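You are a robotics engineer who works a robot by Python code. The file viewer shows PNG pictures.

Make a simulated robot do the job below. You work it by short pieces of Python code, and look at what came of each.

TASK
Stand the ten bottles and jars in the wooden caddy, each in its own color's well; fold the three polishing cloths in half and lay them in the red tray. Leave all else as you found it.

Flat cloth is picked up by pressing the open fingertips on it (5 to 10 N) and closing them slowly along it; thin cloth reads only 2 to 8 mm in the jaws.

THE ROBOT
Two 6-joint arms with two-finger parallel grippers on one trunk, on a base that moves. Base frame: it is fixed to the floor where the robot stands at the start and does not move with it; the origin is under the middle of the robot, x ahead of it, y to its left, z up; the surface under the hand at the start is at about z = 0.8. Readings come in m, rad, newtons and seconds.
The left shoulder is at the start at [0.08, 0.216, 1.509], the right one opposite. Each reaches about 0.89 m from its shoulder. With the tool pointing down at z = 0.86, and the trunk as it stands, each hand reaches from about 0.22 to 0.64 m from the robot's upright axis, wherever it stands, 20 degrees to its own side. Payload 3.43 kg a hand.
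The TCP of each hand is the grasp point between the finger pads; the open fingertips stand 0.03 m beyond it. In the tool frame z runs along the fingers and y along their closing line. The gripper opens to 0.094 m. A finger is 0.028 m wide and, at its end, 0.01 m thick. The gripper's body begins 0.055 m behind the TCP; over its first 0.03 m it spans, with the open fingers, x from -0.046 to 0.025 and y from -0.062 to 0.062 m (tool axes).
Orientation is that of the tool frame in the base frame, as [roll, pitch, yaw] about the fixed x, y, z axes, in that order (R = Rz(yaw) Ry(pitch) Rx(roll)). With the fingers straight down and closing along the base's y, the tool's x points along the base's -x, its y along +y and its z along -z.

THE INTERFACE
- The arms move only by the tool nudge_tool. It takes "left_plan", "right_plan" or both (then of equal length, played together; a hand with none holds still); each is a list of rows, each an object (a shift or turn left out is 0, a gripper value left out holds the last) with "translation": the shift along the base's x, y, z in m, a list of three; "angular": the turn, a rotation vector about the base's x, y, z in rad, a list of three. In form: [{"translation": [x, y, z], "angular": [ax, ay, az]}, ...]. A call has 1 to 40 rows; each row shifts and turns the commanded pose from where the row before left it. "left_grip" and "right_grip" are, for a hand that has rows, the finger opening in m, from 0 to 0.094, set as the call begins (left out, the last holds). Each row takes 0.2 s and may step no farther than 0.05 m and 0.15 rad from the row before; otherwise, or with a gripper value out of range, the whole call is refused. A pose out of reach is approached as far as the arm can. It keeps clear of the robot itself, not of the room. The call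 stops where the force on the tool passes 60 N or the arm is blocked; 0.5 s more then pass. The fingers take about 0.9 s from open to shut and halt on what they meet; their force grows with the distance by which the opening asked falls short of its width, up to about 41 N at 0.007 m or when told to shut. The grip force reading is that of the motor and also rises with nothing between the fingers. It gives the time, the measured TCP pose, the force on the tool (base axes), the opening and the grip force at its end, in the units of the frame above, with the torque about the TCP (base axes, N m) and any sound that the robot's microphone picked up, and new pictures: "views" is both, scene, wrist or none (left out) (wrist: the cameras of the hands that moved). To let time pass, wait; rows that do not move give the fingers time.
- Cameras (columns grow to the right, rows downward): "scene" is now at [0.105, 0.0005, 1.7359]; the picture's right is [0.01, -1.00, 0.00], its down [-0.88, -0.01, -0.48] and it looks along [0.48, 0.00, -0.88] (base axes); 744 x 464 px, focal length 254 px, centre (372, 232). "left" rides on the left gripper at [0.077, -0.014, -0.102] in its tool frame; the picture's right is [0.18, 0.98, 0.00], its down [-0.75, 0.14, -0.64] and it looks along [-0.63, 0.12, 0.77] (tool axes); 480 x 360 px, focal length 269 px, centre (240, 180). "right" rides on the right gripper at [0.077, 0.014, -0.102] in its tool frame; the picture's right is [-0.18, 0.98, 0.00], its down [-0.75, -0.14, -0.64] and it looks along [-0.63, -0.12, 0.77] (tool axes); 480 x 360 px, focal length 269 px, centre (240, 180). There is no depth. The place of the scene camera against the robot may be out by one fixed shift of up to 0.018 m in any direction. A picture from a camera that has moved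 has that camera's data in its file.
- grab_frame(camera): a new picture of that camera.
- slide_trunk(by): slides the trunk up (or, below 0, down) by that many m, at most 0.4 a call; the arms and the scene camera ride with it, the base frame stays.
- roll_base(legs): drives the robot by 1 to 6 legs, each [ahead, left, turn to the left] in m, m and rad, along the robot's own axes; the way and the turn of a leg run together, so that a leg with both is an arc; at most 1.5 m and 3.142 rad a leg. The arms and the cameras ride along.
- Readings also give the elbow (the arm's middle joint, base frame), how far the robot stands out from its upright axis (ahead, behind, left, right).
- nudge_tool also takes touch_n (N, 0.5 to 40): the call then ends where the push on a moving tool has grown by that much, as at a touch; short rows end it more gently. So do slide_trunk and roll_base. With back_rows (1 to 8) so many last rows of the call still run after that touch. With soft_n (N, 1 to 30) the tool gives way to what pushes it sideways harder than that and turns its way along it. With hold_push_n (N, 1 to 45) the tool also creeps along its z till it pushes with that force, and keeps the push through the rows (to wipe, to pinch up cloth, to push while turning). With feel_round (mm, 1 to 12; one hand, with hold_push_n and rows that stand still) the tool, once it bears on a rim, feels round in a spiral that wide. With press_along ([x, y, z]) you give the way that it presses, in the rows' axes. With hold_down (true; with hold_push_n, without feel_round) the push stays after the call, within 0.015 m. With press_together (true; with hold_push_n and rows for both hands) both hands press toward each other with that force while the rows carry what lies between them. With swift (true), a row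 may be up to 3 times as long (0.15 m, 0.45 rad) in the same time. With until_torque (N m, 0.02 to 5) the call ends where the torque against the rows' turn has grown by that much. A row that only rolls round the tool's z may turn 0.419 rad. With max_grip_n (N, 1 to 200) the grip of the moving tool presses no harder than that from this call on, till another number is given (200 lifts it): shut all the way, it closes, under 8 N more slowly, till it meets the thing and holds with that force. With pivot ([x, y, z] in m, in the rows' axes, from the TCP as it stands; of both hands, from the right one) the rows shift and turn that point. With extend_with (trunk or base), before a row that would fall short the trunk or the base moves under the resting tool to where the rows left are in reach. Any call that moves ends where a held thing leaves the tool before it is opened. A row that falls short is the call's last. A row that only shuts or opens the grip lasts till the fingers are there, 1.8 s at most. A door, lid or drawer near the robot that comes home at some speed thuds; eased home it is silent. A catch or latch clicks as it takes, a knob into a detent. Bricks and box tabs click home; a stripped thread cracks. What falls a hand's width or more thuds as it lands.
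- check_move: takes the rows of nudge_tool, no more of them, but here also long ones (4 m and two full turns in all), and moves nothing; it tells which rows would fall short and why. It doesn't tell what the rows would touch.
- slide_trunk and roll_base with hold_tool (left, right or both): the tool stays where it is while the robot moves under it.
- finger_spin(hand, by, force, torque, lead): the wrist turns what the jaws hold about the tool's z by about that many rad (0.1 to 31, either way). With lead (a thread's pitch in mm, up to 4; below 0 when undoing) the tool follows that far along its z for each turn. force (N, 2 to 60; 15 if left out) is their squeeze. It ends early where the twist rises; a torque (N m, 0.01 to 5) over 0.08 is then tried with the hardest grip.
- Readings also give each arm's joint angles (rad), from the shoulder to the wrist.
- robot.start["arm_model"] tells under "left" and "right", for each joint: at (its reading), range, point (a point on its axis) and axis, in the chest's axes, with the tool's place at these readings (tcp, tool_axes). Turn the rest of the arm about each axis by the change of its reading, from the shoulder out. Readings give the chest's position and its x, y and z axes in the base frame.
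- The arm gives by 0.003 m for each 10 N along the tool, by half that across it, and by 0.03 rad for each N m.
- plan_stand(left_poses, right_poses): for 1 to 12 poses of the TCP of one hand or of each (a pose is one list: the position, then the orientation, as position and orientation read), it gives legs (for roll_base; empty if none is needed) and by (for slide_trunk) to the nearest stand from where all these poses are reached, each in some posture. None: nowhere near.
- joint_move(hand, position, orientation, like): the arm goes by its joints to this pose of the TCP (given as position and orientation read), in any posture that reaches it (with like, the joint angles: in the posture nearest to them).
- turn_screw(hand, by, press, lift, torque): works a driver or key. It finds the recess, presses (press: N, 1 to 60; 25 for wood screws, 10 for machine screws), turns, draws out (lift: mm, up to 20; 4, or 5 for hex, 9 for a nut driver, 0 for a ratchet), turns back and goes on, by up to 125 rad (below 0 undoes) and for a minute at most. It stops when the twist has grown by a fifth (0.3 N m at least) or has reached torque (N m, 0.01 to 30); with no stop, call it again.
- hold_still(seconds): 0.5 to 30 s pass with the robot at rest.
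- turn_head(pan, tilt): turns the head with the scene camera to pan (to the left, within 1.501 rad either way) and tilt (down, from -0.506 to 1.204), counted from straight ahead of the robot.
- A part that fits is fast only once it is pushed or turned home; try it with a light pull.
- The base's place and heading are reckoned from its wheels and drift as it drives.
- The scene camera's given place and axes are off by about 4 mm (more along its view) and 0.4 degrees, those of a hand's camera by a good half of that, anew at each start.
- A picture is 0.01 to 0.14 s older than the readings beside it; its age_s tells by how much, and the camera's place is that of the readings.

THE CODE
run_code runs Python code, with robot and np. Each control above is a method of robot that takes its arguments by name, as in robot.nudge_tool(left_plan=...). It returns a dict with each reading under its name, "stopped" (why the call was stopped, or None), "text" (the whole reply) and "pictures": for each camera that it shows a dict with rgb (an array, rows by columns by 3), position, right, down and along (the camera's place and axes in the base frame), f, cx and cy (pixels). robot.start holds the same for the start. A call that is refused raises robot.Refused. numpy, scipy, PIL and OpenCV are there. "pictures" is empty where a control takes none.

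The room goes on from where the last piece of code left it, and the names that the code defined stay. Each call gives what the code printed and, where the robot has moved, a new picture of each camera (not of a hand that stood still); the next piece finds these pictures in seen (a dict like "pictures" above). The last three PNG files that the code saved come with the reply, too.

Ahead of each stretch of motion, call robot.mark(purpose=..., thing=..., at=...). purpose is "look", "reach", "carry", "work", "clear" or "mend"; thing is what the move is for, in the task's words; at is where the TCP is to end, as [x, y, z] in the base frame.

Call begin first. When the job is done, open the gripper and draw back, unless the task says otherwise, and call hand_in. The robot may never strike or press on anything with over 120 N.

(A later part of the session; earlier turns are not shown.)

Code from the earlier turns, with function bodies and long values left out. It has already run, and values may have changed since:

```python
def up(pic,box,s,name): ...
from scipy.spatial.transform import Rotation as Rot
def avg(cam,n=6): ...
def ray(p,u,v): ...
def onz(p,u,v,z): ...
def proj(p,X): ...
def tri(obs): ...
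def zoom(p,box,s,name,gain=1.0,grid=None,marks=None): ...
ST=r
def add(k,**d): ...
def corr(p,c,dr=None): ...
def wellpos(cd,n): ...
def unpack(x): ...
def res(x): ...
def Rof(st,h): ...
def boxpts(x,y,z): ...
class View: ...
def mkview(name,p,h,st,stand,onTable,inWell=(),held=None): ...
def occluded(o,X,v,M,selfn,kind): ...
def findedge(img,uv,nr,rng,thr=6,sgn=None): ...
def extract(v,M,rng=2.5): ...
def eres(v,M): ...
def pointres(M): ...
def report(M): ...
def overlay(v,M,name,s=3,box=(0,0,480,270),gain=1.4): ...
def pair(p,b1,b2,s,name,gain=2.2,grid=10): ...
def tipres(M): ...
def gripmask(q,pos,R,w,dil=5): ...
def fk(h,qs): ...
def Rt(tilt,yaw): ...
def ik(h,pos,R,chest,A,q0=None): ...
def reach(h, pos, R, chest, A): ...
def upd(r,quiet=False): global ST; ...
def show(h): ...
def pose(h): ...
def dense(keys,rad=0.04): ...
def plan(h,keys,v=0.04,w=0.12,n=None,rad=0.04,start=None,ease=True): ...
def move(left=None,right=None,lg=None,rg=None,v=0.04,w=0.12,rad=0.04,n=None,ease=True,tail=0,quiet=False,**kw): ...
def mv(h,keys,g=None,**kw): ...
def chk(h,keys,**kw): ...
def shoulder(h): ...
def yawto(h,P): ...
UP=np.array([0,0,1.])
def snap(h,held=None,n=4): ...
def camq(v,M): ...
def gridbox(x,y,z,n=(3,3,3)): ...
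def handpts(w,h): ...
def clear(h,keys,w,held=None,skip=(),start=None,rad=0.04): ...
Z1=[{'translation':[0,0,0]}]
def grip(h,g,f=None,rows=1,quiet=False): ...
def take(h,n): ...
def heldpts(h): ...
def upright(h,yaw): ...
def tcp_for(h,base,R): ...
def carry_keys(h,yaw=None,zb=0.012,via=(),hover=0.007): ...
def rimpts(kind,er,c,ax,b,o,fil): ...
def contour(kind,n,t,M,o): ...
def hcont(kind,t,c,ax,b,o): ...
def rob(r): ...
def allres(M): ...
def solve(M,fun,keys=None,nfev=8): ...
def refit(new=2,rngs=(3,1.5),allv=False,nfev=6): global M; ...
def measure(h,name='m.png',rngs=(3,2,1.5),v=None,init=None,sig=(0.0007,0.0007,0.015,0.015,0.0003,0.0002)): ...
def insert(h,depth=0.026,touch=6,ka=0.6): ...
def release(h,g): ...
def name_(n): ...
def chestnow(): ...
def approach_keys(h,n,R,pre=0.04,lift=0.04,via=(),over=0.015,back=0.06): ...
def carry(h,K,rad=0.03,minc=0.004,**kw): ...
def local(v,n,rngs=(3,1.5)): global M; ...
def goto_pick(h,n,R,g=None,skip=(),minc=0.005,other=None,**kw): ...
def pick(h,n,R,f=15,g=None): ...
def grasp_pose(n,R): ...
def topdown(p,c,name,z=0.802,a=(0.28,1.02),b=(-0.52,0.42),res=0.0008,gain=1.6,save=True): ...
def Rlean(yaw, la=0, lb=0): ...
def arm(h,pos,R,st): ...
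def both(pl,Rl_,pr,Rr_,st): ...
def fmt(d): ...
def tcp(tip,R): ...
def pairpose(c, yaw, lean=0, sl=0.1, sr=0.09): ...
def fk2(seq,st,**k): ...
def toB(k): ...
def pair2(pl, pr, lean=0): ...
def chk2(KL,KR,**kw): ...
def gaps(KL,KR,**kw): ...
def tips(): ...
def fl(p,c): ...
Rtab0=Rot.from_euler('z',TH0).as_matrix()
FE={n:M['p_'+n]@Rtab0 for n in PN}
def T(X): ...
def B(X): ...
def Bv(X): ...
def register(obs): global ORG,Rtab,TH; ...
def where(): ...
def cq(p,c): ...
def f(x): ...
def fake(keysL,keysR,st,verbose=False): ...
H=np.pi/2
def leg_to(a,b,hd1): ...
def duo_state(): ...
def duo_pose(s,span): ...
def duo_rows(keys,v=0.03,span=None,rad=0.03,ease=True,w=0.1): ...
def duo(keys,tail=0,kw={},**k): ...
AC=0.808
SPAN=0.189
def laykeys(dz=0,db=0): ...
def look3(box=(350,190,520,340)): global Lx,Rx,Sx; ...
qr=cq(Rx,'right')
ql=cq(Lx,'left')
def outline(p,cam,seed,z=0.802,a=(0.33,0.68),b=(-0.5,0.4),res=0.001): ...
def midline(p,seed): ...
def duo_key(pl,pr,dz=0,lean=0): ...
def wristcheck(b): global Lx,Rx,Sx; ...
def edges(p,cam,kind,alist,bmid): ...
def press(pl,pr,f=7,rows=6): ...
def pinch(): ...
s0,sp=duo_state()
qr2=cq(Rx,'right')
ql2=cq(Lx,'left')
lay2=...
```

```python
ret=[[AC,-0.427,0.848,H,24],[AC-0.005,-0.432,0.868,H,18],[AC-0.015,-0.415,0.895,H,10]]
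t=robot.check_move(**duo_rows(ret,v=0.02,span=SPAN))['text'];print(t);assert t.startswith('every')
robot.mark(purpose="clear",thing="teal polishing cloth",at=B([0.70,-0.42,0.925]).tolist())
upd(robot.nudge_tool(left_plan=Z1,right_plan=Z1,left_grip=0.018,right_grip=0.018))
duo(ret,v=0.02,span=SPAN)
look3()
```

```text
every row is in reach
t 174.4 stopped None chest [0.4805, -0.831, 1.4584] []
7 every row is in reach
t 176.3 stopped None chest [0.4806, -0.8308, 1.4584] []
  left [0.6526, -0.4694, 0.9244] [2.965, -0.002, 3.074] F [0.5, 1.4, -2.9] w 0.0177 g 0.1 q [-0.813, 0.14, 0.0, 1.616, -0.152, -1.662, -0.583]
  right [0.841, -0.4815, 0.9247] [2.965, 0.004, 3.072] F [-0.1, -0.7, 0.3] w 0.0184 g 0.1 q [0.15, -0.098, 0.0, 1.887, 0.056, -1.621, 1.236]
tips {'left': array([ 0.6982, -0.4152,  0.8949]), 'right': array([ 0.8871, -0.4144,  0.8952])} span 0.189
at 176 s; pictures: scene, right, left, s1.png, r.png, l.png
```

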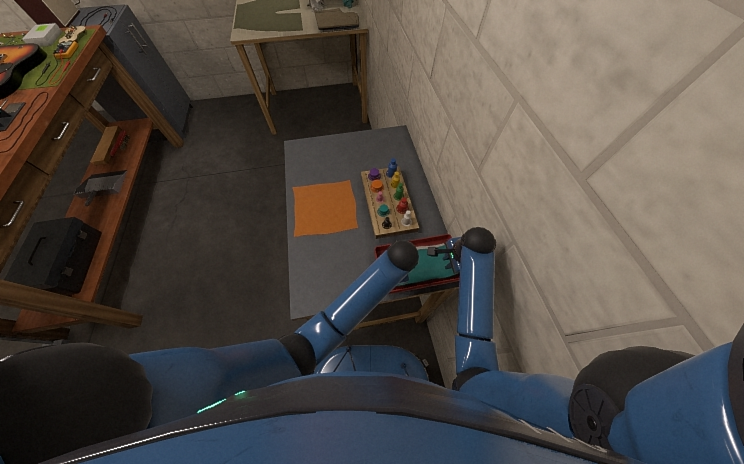

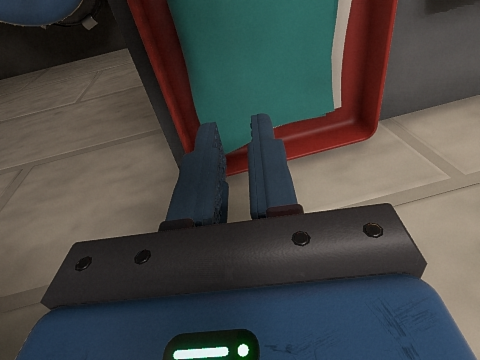

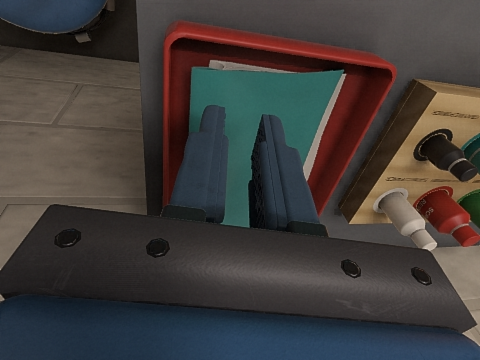

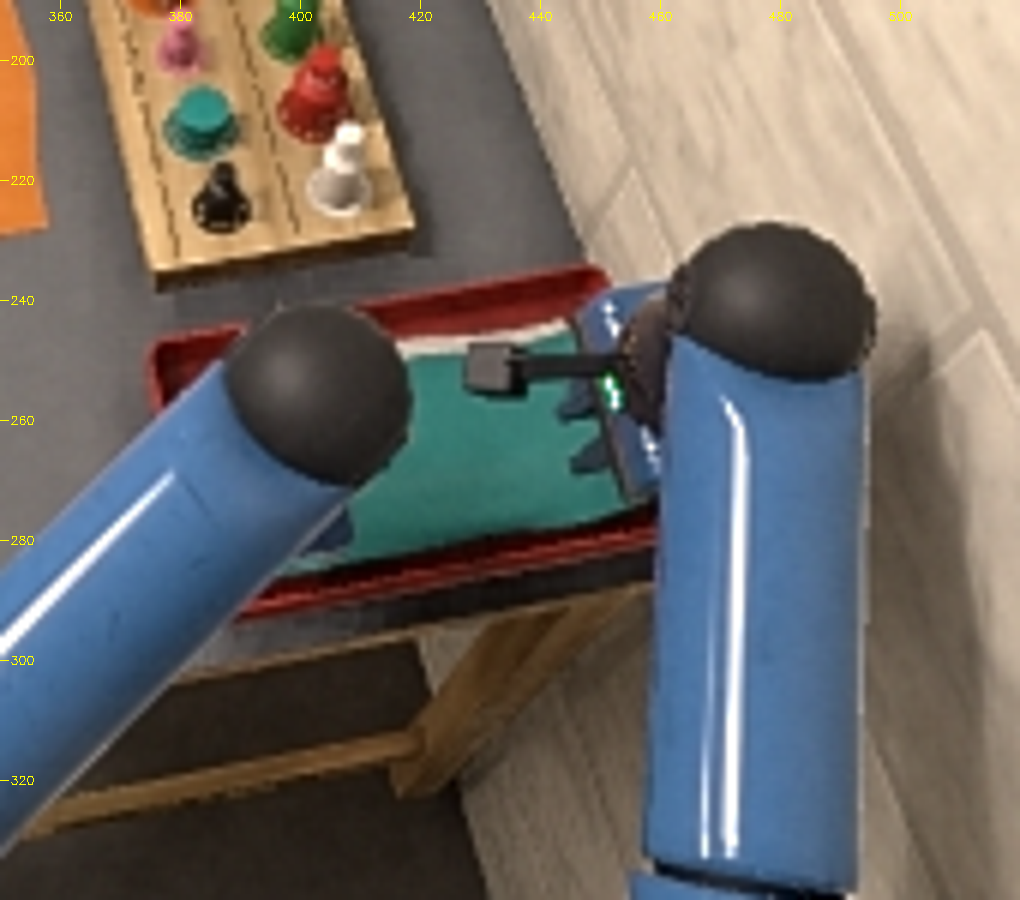

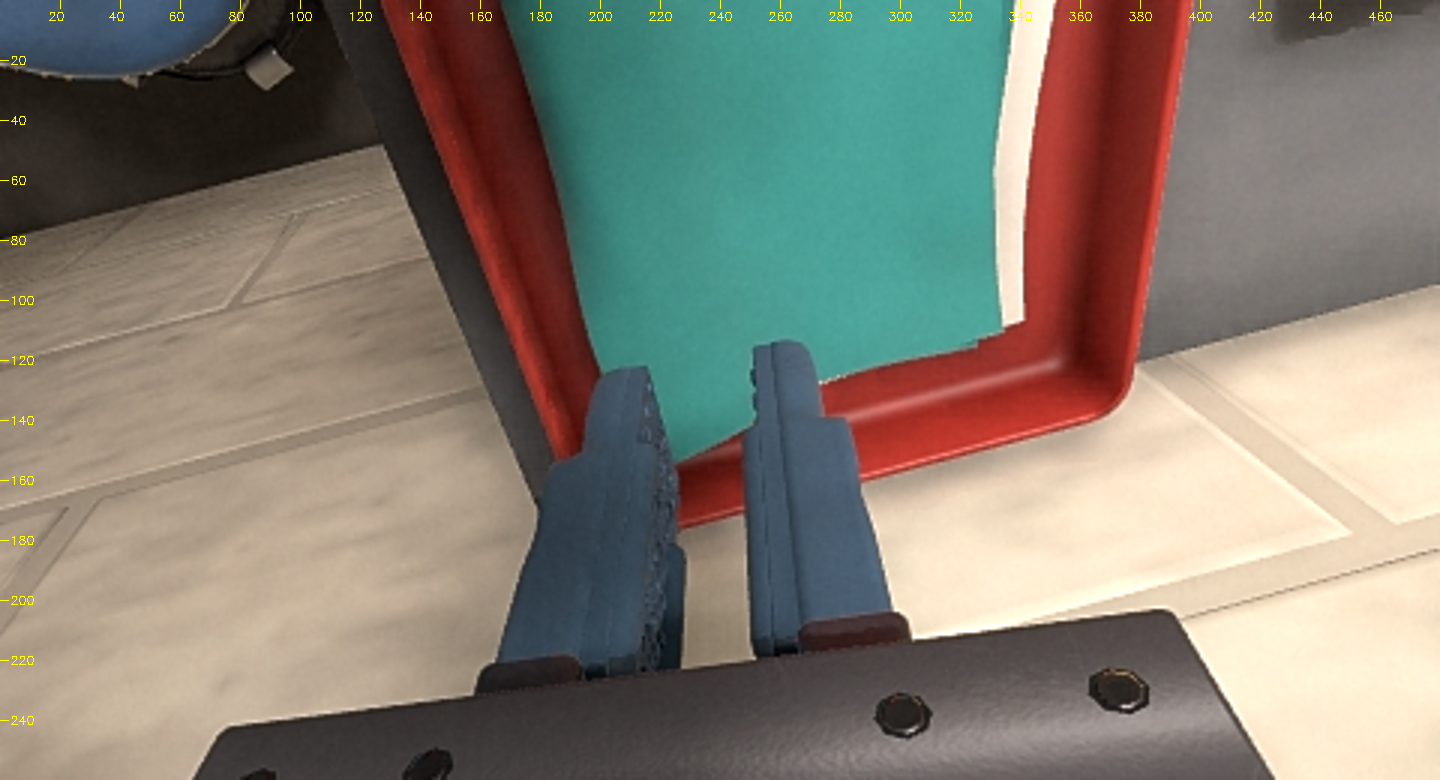

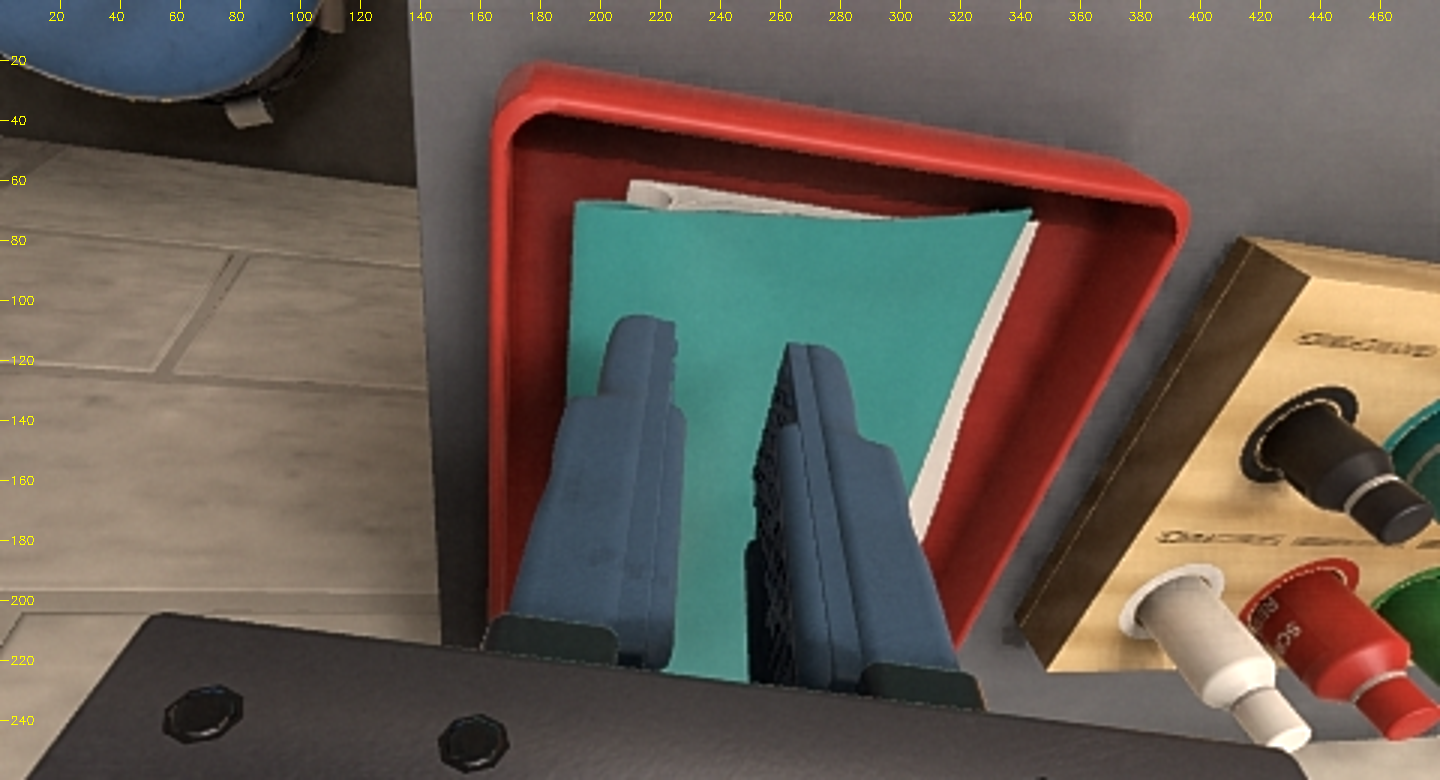

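```python
OL=np.array([0.404,-0.0428,0.802]);OR=np.array([0.5935,-0.0498,0.802])
print(fk2([pairpose([0.4935,-0.046,0.85],H-0.037),pairpose([0.4935,-0.046,0.798],H-0.037)],(0.52,-0.75,H,1.245)))
robot.mark(purpose="reach",thing="orange polishing cloth",at=(B(OL)+0.03*UP).tolist())
lg_=leg_to(0.52,-0.75,H-0.01);print(lg_)
upd(robot.roll_base(legs=[lg_]));where();print(ST['stands out']);tips()
S7=avg('scene');R7=avg('right',3);L7=avg('left',3);topdown(S7,'scene','s1.png')
zoom(R7,(0,0,480,260),3,'r.png',1.5,20);zoom(L7,(0,0,480,260),3,'l.png',1.5,20)
```

```text
ok
robot in table frame [ 0.5507 -0.7943] heading 1.376 1.372 chest [ 0.5514 -0.7928  1.4584]
[0.04094911044376459, 0.035111296106505395, 0.1852203578271887]
t 180.0 stopped stopped in leg 1: the robot was blocked (the scanner: something stands in the base's way); the commanded pose is now the measured one chest [0.4634, -0.7972, 1.4584] []
robot in table frame [ 0.5323 -0.7643] heading 1.507 1.509 chest [ 0.5319 -0.7605  1.4584]
[0.47, 0.36, 0.36, 0.38]
tips {'left': array([ 0.6283, -0.3663,  0.8955]), 'right': array([ 0.8155, -0.3414,  0.895 ])} span 0.1889
at 180 s; pictures: scene, right, left, s1.png, r.png, l.png
```

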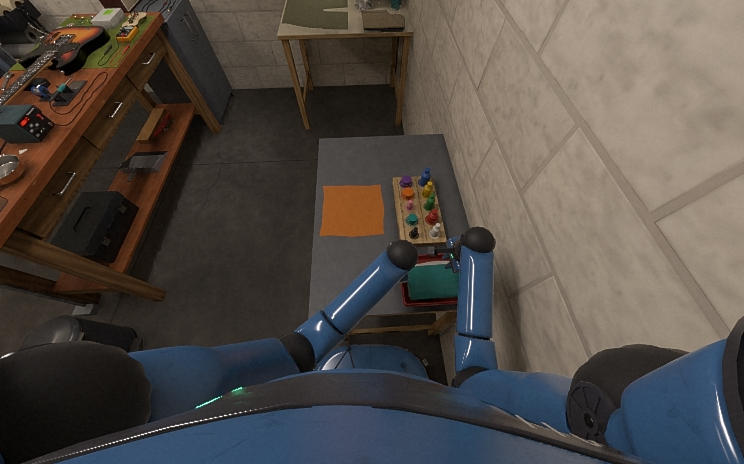

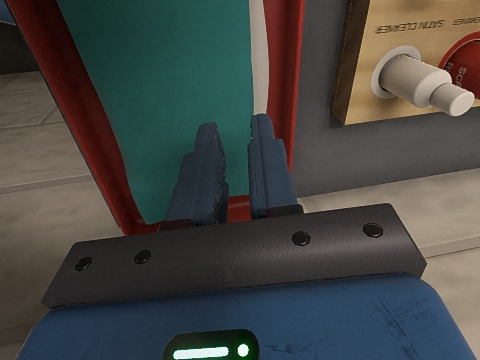

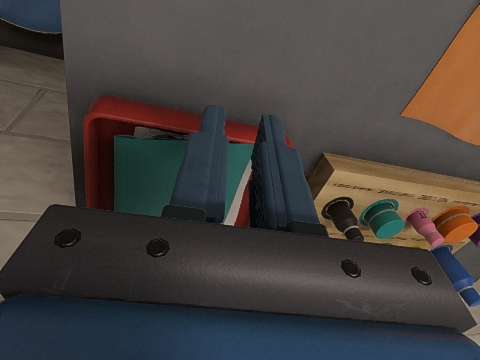

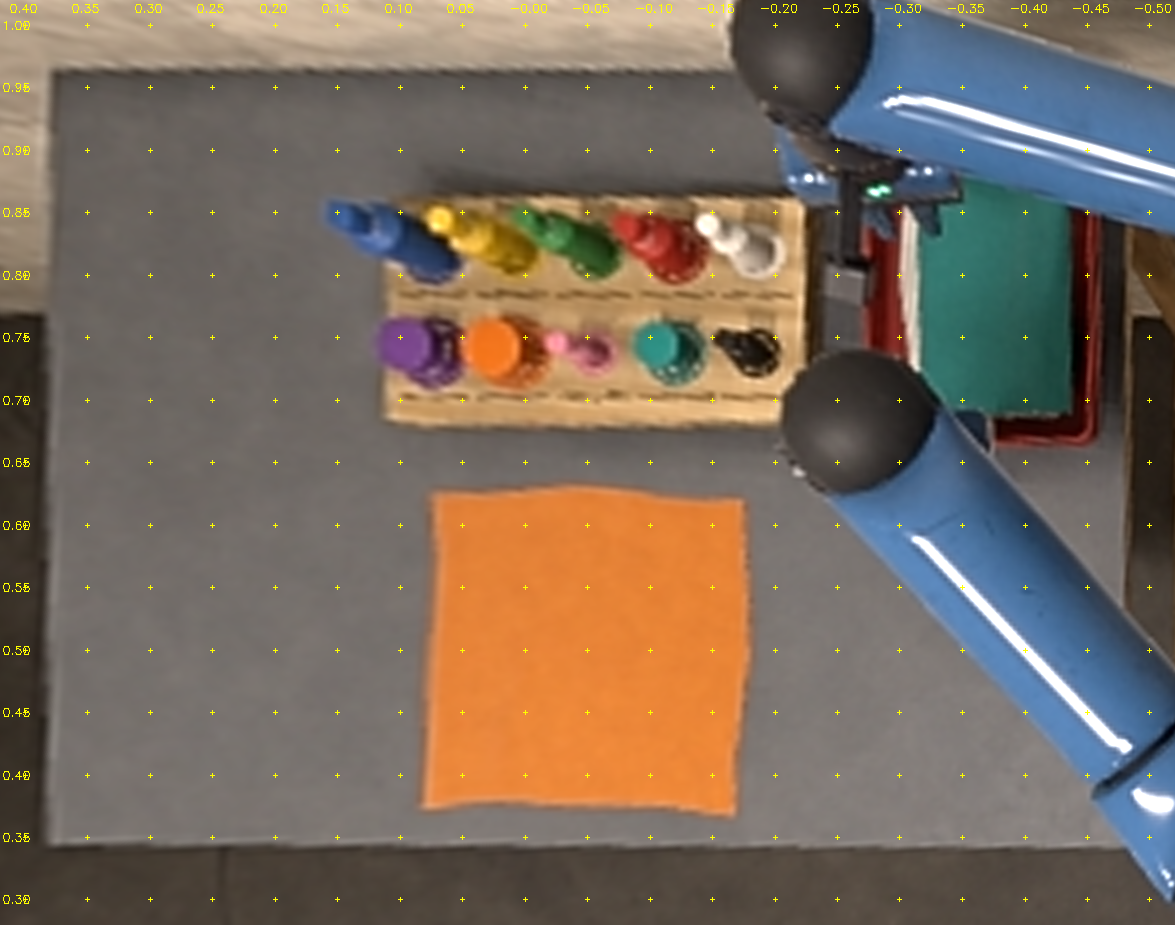

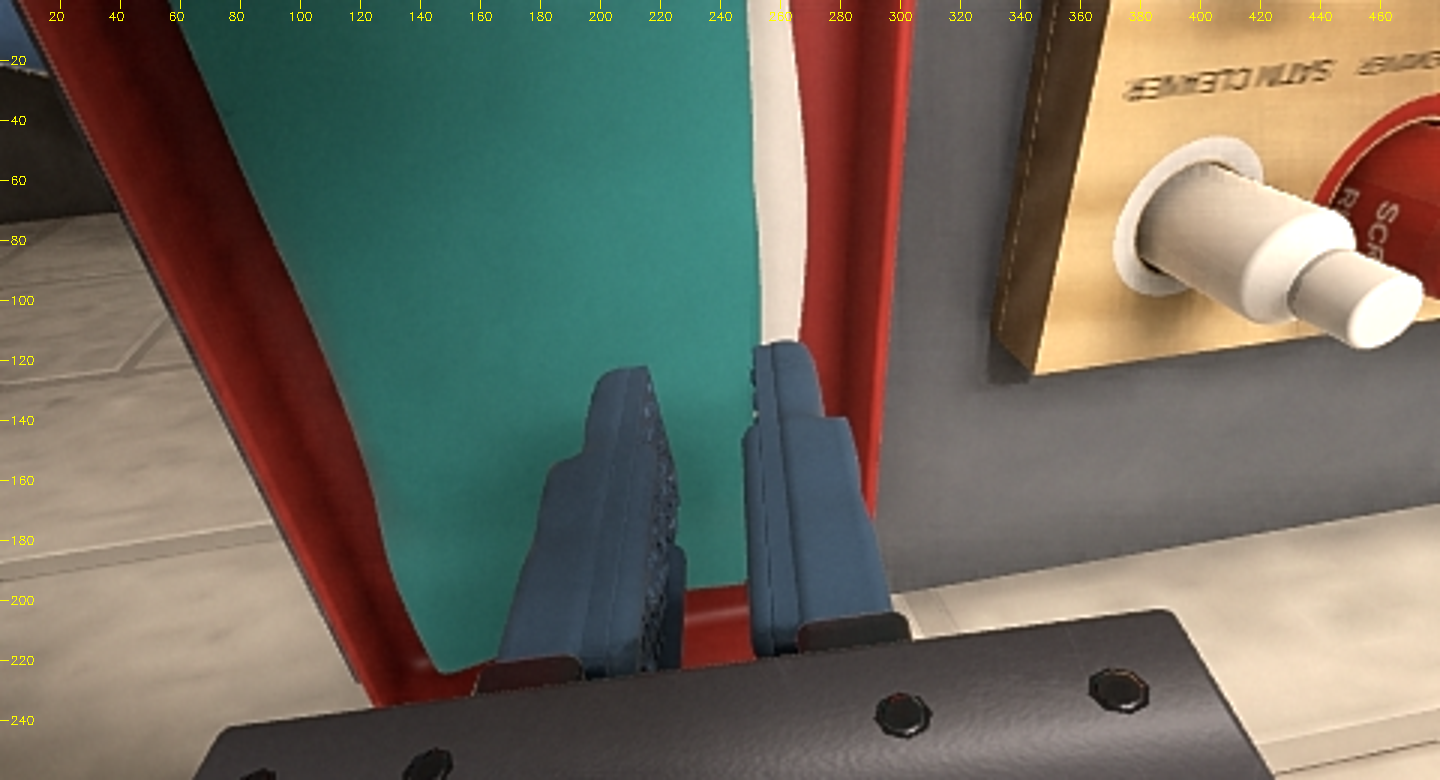

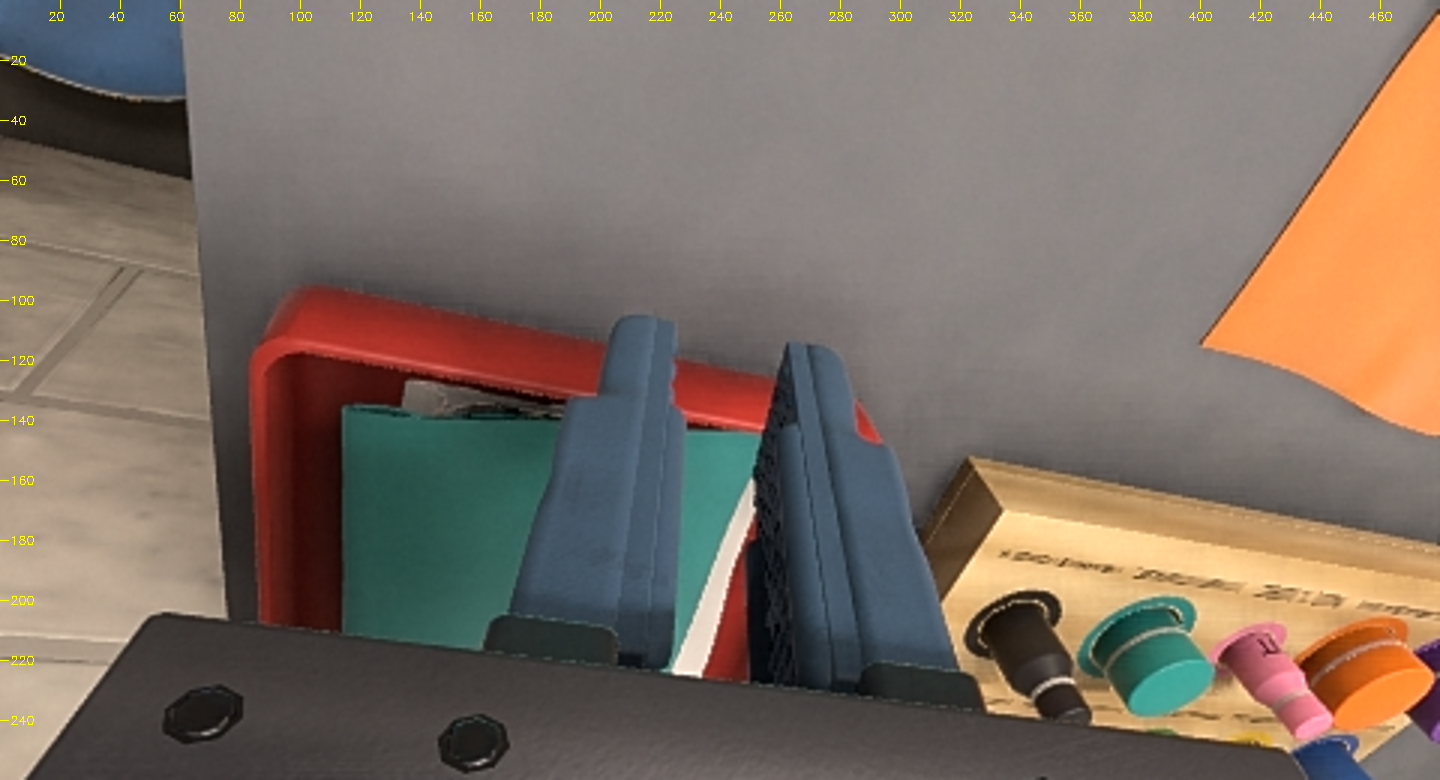

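```python
qr=cq(R7,'right');ql=cq(L7,'left')
for n,q,u,v in (('g_oFR',ql,400,115),('bNR',ql,323.3,152.3),('cNR',ql,334,170),('cFR',qr,344.5,125)): print(n,T(onz(q,u,v,FE[n][2]))-FE[n])
p0,hd=where()
OL=np.array([0.409,-0.0432,0.802]);OR=np.array([0.5985,-0.0496,0.802])
def pp(k): 
    Z=Rot.from_euler('z',k[3]).as_matrix();R=Z@Rlean(-np.pi/2,k[4],0);return [(tcp(np.array(k[:3])+sg*Z@[0,0.095,0],R),R) for sg in(1,-1)]
ch=T(ST['chest position'])
for zs in (1.19,1.17,1.15,1.13,1.11):
    st=(ch[0],ch[1]-0.003,hd,zs);seq=[pp(duo_key(OL,OR,0.015)),pp(duo_key(OL,OR,-0.004))]
    print(zs,fk2([pp([0.5,-0.15,zs-0.42,H,0])]+seq,st),fmt(both(*seq[0][0],*seq[0][1],st)),fmt(both(*seq[1][0],*seq[1][1],st)))
```

```text
g_oFR [0.0018 0.0001 0.    ]
bNR [0.0021 0.0016 0.    ]
cNR [ 0.0017 -0.0023  0.    ]
cFR [ 0.0012 -0.0015  0.    ]
robot in table frame [ 0.5323 -0.7643] heading 1.507 1.509 chest [ 0.5319 -0.7605  1.4584]
1.19 ok {'reach': 0.004, 'wrist': 0.185, 'elb': 1.693, 'gap': 0.031, 'amax': 0.46, 'zel': 1.009} {'reach': -0.0, 'wrist': 0.0, 'elb': 0.0, 'gap': 0.031, 'amax': 0.46, 'zel': 1.006}
1.17 ok {'reach': 0.008, 'wrist': 0.136, 'elb': 1.657, 'gap': 0.031, 'amax': 0.46, 'zel': 0.993} {'reach': 0.004, 'wrist': 0.183, 'elb': 1.691, 'gap': 0.031, 'amax': 0.46, 'zel': 0.989}
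1.15 ok {'reach': 0.011, 'wrist': 0.09, 'elb': 1.629, 'gap': 0.031, 'amax': 0.46, 'zel': 0.979} {'reach': 0.008, 'wrist': 0.134, 'elb': 1.656, 'gap': 0.031, 'amax': 0.46, 'zel': 0.974}
1.13 left: row 3 (row 3: joint 5 at its end (1 is at the shoulder); short by 0.133 m and 0.017 rad {'reach': 0.013, 'wrist': 0.047, 'elb': 1.606, 'gap': 0.031, 'amax': 0.46, 'zel': 0.966} {'reach': 0.011, 'wrist': 0.088, 'elb': 1.627, 'gap': 0.031, 'amax': 0.46, 'zel': 0.959}
1.11 left: row 3 (row 3: joint 5 at its end (1 is at the shoulder); short by 0.156 m and 0.017 rad {'reach': 0.015, 'wrist': 0.006, 'elb': 1.589, 'gap': 0.031, 'amax': 0.46, 'zel': 0.953} {'reach': 0.014, 'wrist': 0.045, 'elb': 1.605, 'gap': 0.031, 'amax': 0.46, 'zel': 0.946}
at 180 s; pictures: scene
```

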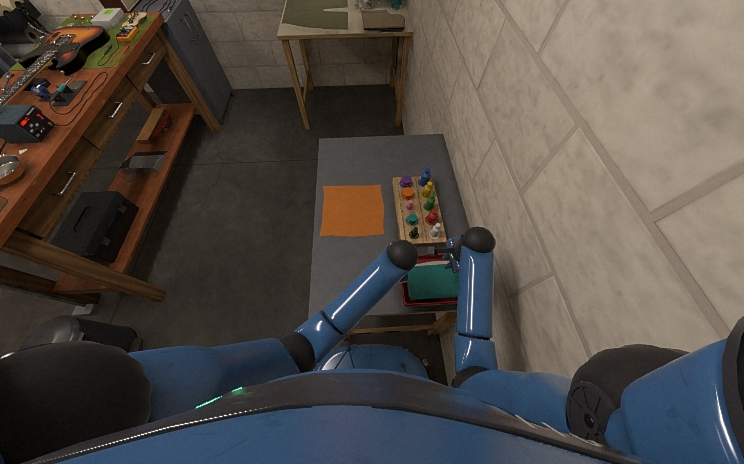

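```python
OL=np.array([0.405,-0.0428,0.802]);OR=np.array([0.5945,-0.0498,0.802]);DZ=0.295
keys=[[0.56,-0.24,0.965,H-0.04,3],[0.505,-0.10,1.05,H-0.037,0],duo_key(OL,OR,0.02+DZ)]
duo(keys,v=0.04,span=0.1895,rad=0.06,kw=dict(left_grip=0.06,right_grip=0.06))
t=tips();dz=0.818-min(t['left'][2],t['right'][2])
upd(robot.slide_trunk(by=float(dz)));show('left');show('right');tips()
wristcheck((-0.2,0.1))
edges(Lx,'left','orange',(0.385,0.405,0.42),-0.045);edges(Rx,'right','orange',(0.575,0.594,0.612),-0.045)
```

```text
14 every row is in reach
t 184.0 stopped None chest [0.4634, -0.7969, 1.4584] []
  left [0.3853, -0.0725, 1.1465] [3.142, 0.0, 3.035] F [0.7, 1.2, 0.4] w 0.0595 g 0.0 q [-0.068, 0.956, 0.0, 0.956, 0.0, -1.913, -1.478]
  right [0.5728, -0.0926, 1.1467] [3.14, 0.004, 3.035] F [-1.6, -0.2, 1.2] w 0.0601 g 0.0 q [-0.307, 1.133, 0.0, 0.597, -0.003, -1.728, 1.852]
tips {'left': array([ 0.4044, -0.0428,  1.1165]), 'right': array([ 0.5929, -0.05  ,  1.1167])} span 0.1887
tips {'left': array([ 0.4044, -0.0428,  1.1165]), 'right': array([ 0.5929, -0.05  ,  1.1167])} span 0.1887
t 188.3 stopped None chest [0.4633, -0.7973, 1.1605] []
  left [0.3847, -0.0727, 0.8499] [3.14, 0.0, 3.035] F [1.4, 0.8, -0.4] w 0.0595 g 0.1 q [-0.066, 0.956, 0.0, 0.96, 0.0, -1.915, -1.478]
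  right [0.5728, -0.0933, 0.8494] [3.14, 0.004, 3.035] F [-0.1, 0.2, 1.1] w 0.0601 g 0.2 q [-0.307, 1.131, 0.0, 0.6, -0.003, -1.731, 1.852]
tips {'left': array([ 0.4038, -0.043 ,  0.8199]), 'right': array([ 0.593 , -0.0507,  0.8194])} span 0.1893
left 0.385 -0.166 0.0825 mid -0.0418 len 0.2485
left 0.405 -0.1665 0.0805 mid -0.043 len 0.247
left 0.42 -0.168 0.0795 mid -0.0443 len 0.2475
right 0.575 -0.1735 0.072 mid -0.0508 len 0.2455
right 0.594 -0.1725 0.0725 mid -0.05 len 0.245
right 0.612 -0.172 0.0745 mid -0.0488 len 0.2465
at 188 s; pictures: scene, right, left, r.png, l.png, s1.png
```

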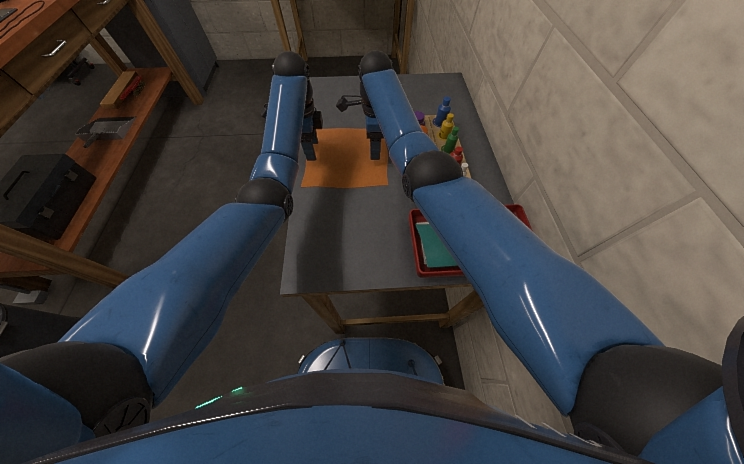

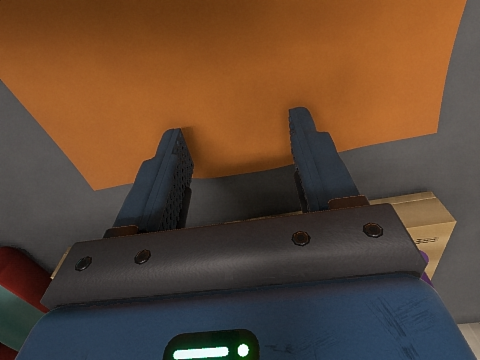

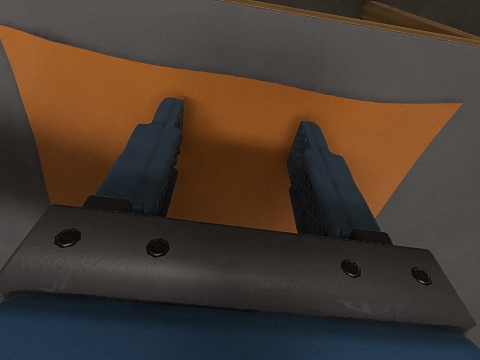

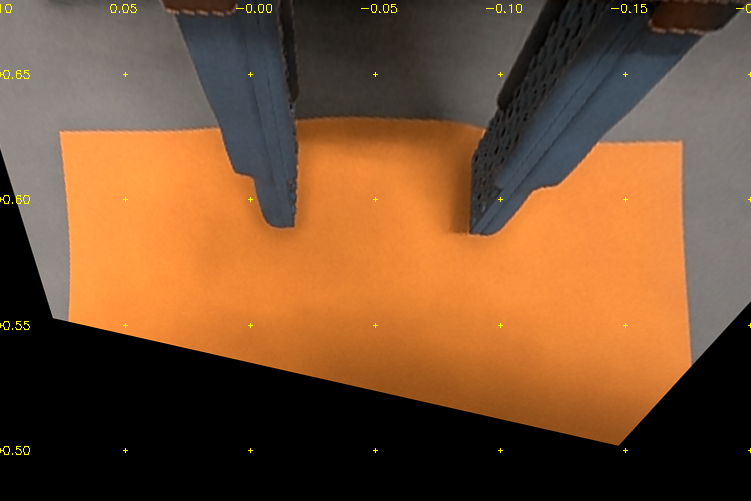

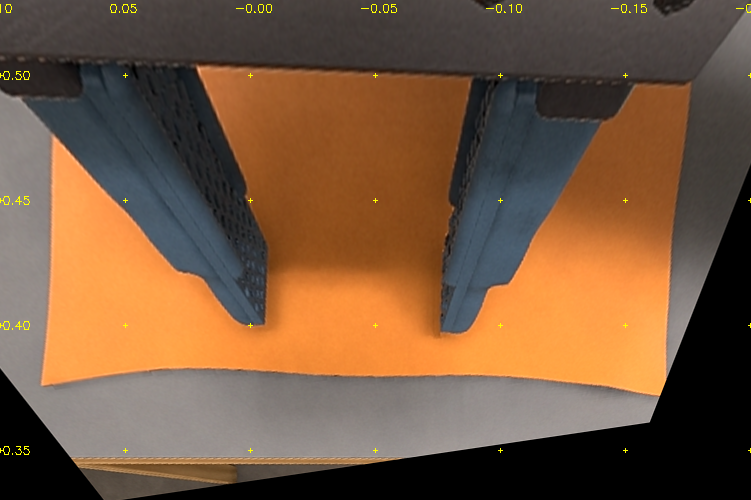

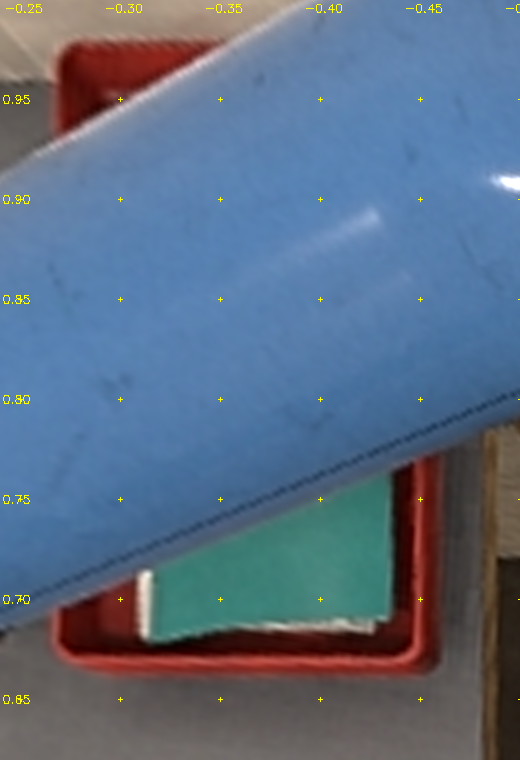

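```python
def press(pl,pr,f=7,rows=7):
    t=tips();a={}
    for h,p in(('left',pl),('right',pr)):
        d=Bv(np.r_[p[:2]-t[h][:2],0]);d[2]=-max(0,t[h][2]-0.808)
        a[h+'_plan']=[{'translation':d.tolist()}]+Z1*rows
    upd(robot.nudge_tool(**a,hold_push_n=f));show('left');show('right');tips()
OL=np.array([0.405,-0.043,0.802]);OR=np.array([0.5942,-0.05,0.802])
robot.mark(purpose="work",thing="orange polishing cloth",at=(B(OL)+0.03*UP).tolist())
press(OL,OR)
assert min(ST['left_force'][2],ST['right_force'][2])>4
pinch()
wristcheck((-0.2,0.1))
edges(Lx,'left','orange',(0.385,0.405,0.42),-0.045);edges(Rx,'right','orange',(0.575,0.594,0.612),-0.045)
```

```text
tips {'left': array([ 0.4038, -0.043 ,  0.8199]), 'right': array([ 0.593 , -0.0507,  0.8194])} span 0.1893
t 190.2 stopped None chest [0.4633, -0.798, 1.1605] []
  left [0.3861, -0.0726, 0.8314] [-3.142, -0.004, 3.035] F [0.0, -0.4, 6.4] w 0.0595 g 0.0 q [-0.07, 0.946, 0.0, 0.92, -0.003, -1.868, -1.477]
  right [0.5743, -0.093, 0.8312] [3.14, 0.004, 3.035] F [-0.8, 0.0, 2.8] w 0.0602 g 0.5 q [-0.305, 1.134, 0.0, 0.538, -0.003, -1.67, 1.848]
tips {'left': array([ 0.4051, -0.0428,  0.8014]), 'right': array([ 0.5945, -0.0503,  0.8012])} span 0.1895
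Traceback (most recent call last):
  File "code77", line 11, in <module>
    assert min(ST['left_force'][2],ST['right_force'][2])>4
           ^^^^^^^^^^^^^^^^^^^^^^^^^^^^^^^^^^^^^^^^^^^^^^^
AssertionError
at 190 s; pictures: scene, right, left
```

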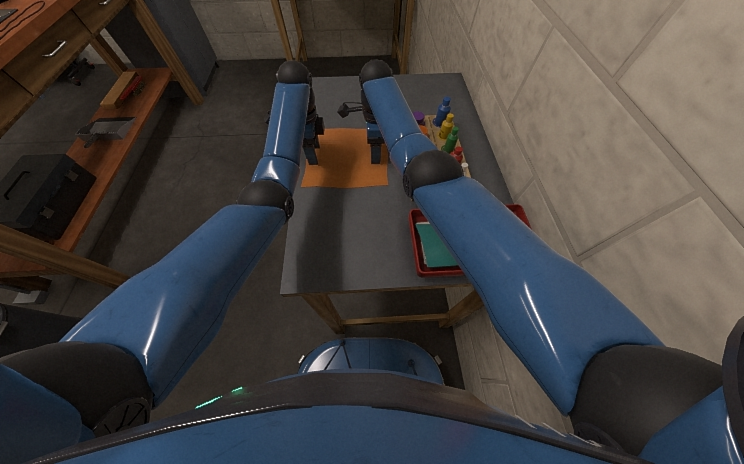

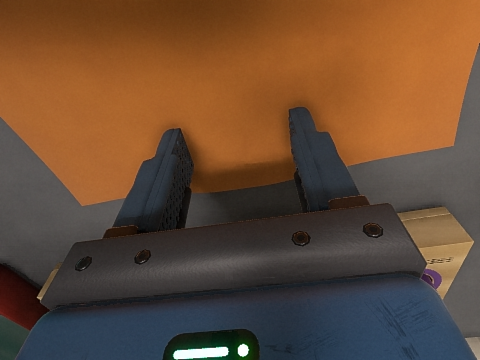

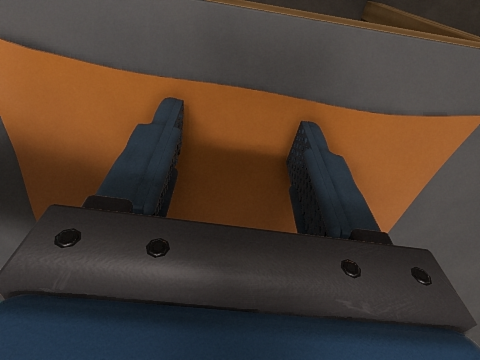

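```python
upd(robot.nudge_tool(left_plan=Z1*3,right_plan=[{'translation':[0,0,-0.001]}]+Z1*2,hold_push_n=7));show('left');show('right');tips()
assert min(ST['left_force'][2],ST['right_force'][2])>4.5
pinch()
wristcheck((-0.2,0.1))
edges(Lx,'left','orange',(0.385,0.405,0.42),-0.045);edges(Rx,'right','orange',(0.575,0.594,0.612),-0.045)
```

```text
t 191.1 stopped None chest [0.4633, -0.7984, 1.1606] []
  left [0.3861, -0.0727, 0.8314] [-3.142, -0.004, 3.035] F [0.2, 0.4, 7.9] w 0.0595 g 0.2 q [-0.07, 0.946, 0.0, 0.918, -0.003, -1.866, -1.477]
  right [0.5743, -0.0932, 0.831] [3.138, 0.002, 3.035] F [-0.7, 1.6, 6.5] w 0.06 g 0.0 q [-0.305, 1.133, 0.0, 0.538, -0.002, -1.67, 1.85]
tips {'left': array([ 0.4051, -0.0429,  0.8014]), 'right': array([ 0.5944, -0.0504,  0.801 ])} span 0.1895
t 195.2 stopped None chest [0.4634, -0.7987, 1.1605] []
  left [0.3867, -0.0736, 0.8314] [3.136, -0.002, 3.033] F [3.1, -1.2, 9.0] w 0.0027 g 21.0 q [-0.07, 0.941, 0.0, 0.932, -0.002, -1.868, -1.477]
  right [0.5739, -0.0931, 0.831] [-3.142, 0.0, 3.039] F [-2.3, 0.7, 6.0] w 0.0024 g 21.5 q [-0.304, 1.14, 0.0, 0.524, 0.0, -1.665, 1.847]
tips {'left': array([ 0.4058, -0.0437,  0.8014]), 'right': array([ 0.594 , -0.0504,  0.801 ])} span 0.1883
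left 0.385 -0.1395 0.0545 mid -0.0425 len 0.194
left 0.405 -0.1405 0.054 mid -0.0433 len 0.1945
left 0.42 -0.1415 0.054 mid -0.0438 len 0.1955
right 0.575 -0.147 0.055 mid -0.046 len 0.202
right 0.594 -0.146 0.057 mid -0.0445 len 0.203
right 0.612 -0.146 0.059 mid -0.0435 len 0.205
at 195 s; pictures: scene, right, left, r.png, l.png, s1.png
```

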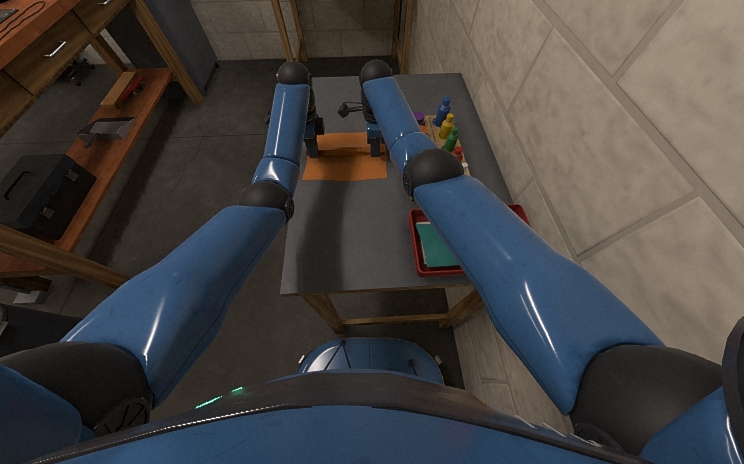

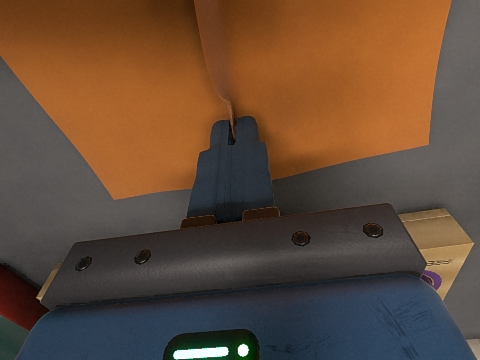

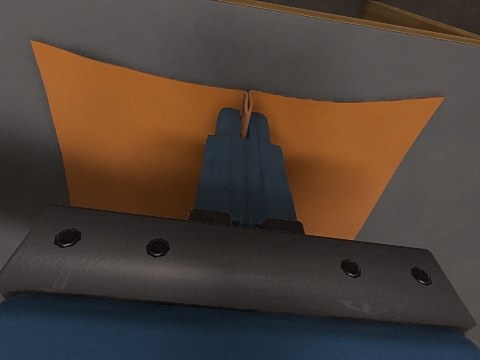

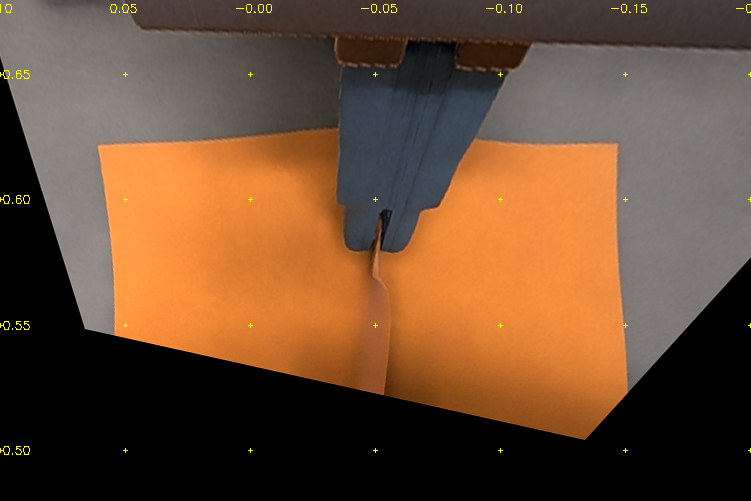

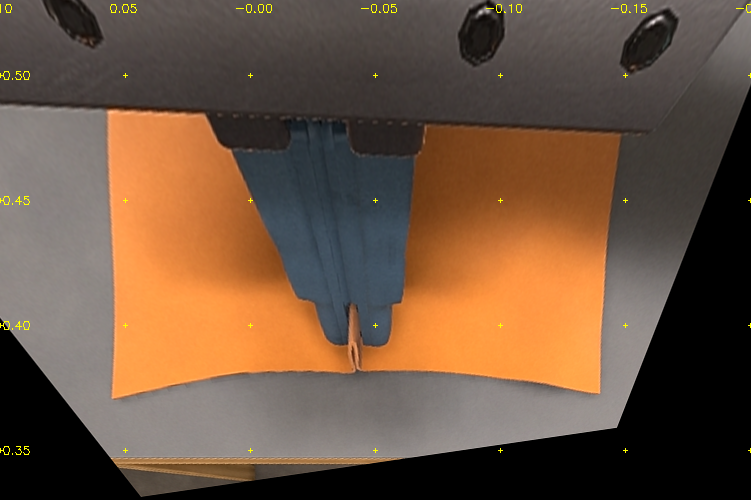

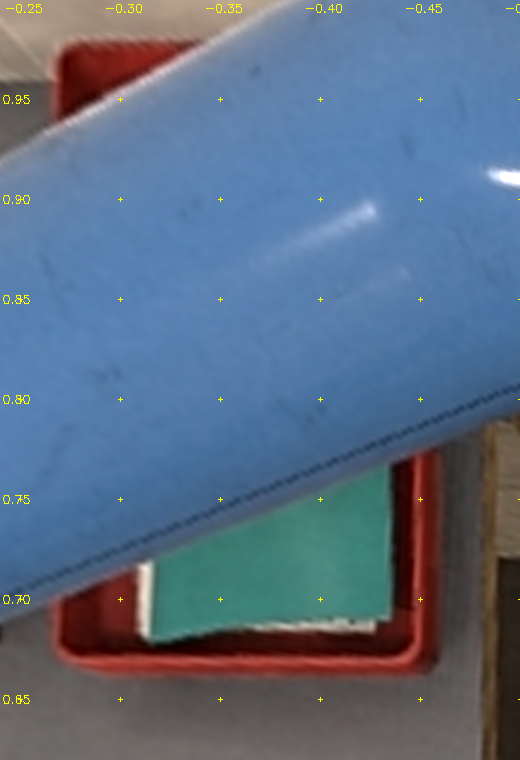

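```python
p0,hd=where();ch=T(ST['chest position'])
def lay3(l=12): return [[AC,-0.423,0.938,H,0],[AC,-0.413,0.926,H,-1],[AC,-0.393,0.911,H,-0.3*l],[AC,-0.367,0.885,H,-0.55*l],[AC,-0.342,0.853,H,-0.8*l],[AC,-0.324,0.828,H,-l]]
def ret3(l=12): return [[AC,-0.306,0.842,H,-l],[AC-0.005,-0.30,0.866,H,-0.6*l],[AC-0.03,-0.32,0.92,H,0]]
for zs in (1.42,1.44,1.46,1.48):
  for l in (10,16):
    st=(ch[0],ch[1],hd,zs);K=[[0.56,-0.28,0.965,H,4],[AC,-0.40,0.952,H,4]]+lay3(l)+ret3(l);seq=[pp(k) for k in K];o=[both(*s[0],*s[1],st) for s in seq]
    print(zs,l,fk2(seq,st),'reach',round(min(x['reach'] for x in o),3),'wrist',[round(float(x['wrist']),2) for x in o[:5]])
# room to the bottles, in the first frame of the model
def clearT(K,w):
    out=[]
    for i,h in enumerate(('left','right')):
        ks=[(Rtab0@pp(k)[i][0],Rtab0@pp(k)[i][1]) for k in K];out.append([c for c in clear(h,ks[1:],w,start=ks[0],rad=0.01)])
    return out
print(clearT(lay3(16)+ret3(16),0.018))
```

```text
robot in table frame [ 0.5323 -0.7643] heading 1.507 1.509 chest [ 0.532  -0.762   1.1605]
1.42 10 left: row 2, 3 (row 2: joint 5 at its end (1 is at the shoulder); short by 0.006 m and 0.0 rad | right: row 3, 4, 5 (row 3: joint 5 at its end (1 is at the shoulder); short by 0.253 m and 0.0 rad reach 0.024 wrist [-0.03, -0.04, -0.05, -0.03, -0.0]
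1.42 16 left: row 2, 3 (row 2: joint 5 at its end (1 is at the shoulder); short by 0.006 m and 0.0 rad | right: row 3, 4, 5, 6 (row 3: joint 5 at its end (1 is at the shoulder); short by 0.253 m and 0.0 rad reach 0.006 wrist [-0.03, -0.04, -0.05, -0.03, -0.03]
1.44 10 ok reach 0.013 wrist [0.03, 0.03, 0.01, 0.04, 0.06]
1.44 16 left: row 10 (row 10: the arm is stretched; short by 0.023 m and 0.0 rad reach -0.004 wrist [0.03, 0.03, 0.01, 0.04, 0.03]
1.46 10 ok reach 0.002 wrist [0.09, 0.09, 0.08, 0.1, 0.12]
1.46 16 left: row 9, 10 (row 9: the arm is stretched; short by 0.013 m and 0.017 rad reach -0.015 wrist [0.09, 0.09, 0.08, 0.1, 0.1]
1.48 10 left: row 9, 10 (row 9: the arm is stretched; short by 0.009 m and 0.017 rad reach -0.009 wrist [0.15, 0.16, 0.14, 0.16, 0.18]
1.48 16 left: row 9, 10 (row 9: the arm is stretched; short by 0.024 m and 0.035 rad reach -0.027 wrist [0.15, 0.16, 0.14, 0.16, 0.16]
[[(('finger', 'tray'), 0.0), (('body', 'black'), 0.0289), (('finger', 'caddy'), 0.0437), (('body', 'white'), 0.0471)], [(('finger', 'tray'), 0.0), (('body', 'wall'), 0.0256), (('cam', 'white'), 0.0486), (('finger', 'caddy'), 0.0573)]]
at 195 s; pictures: scene
```

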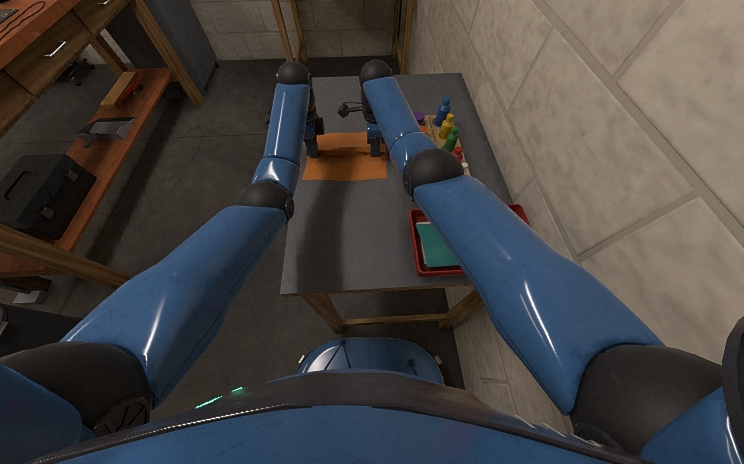

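```python
robot.mark(purpose="carry",thing="orange polishing cloth",at=B([0.7135,-0.318,0.858]).tolist())
upd(robot.slide_trunk(by=0.29));show('left');show('right');tips()
s0,sp=duo_state();print(s0,sp)
keys=[[0.515,-0.18,0.995,H-0.03,4],[0.56,-0.31,0.962,H-0.02,7],[AC,-0.405,0.956,H,6],[AC,-0.422,0.944,H,2]]
duo(keys,v=0.035,span=min(sp,0.1885),rad=0.05,tail=1)
look3((380,190,520,320))
```

```text
t 199.6 stopped None chest [0.4633, -0.7964, 1.4493] []
  left [0.3859, -0.0725, 1.1166] [3.14, 0.0, 3.035] F [1.1, -0.3, -1.0] w 0.0026 g 20.7 q [-0.068, 0.937, 0.0, 0.93, 0.0, -1.866, -1.477]
  right [0.5739, -0.0916, 1.1161] [-3.138, 0.002, 3.039] F [-2.4, 0.3, 1.3] w 0.0024 g 20.8 q [-0.305, 1.145, 0.0, 0.504, 0.0, -1.655, 1.847]
tips {'left': array([ 0.405 , -0.0427,  1.0866]), 'right': array([ 0.5939, -0.0491,  1.0861])} span 0.189
[ 0.4994 -0.0459  1.0864  1.5373 -0.0573] 0.18902807263599047
19 every row is in reach
t 204.2 stopped None chest [0.4633, -0.7973, 1.4494] []
  left [0.6679, -0.4738, 0.9751] [3.105, 0.004, 3.07] F [4.0, 0.1, -0.1] w 0.0026 g 20.5 q [-0.965, 0.304, 0.0, 1.588, -0.031, -1.871, -0.555]
  right [0.8566, -0.4872, 0.9748] [3.105, 0.0, 3.068] F [-2.1, 1.6, 1.6] w 0.0024 g 20.6 q [0.456, -0.108, 0.0, 2.096, 0.019, -1.957, 1.063]
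tips {'left': array([ 0.7139, -0.4227,  0.9451]), 'right': array([ 0.903 , -0.4232,  0.9448])} span 0.1891
at 205 s; pictures: scene, right, left, s1.png, r.png, l.png
```

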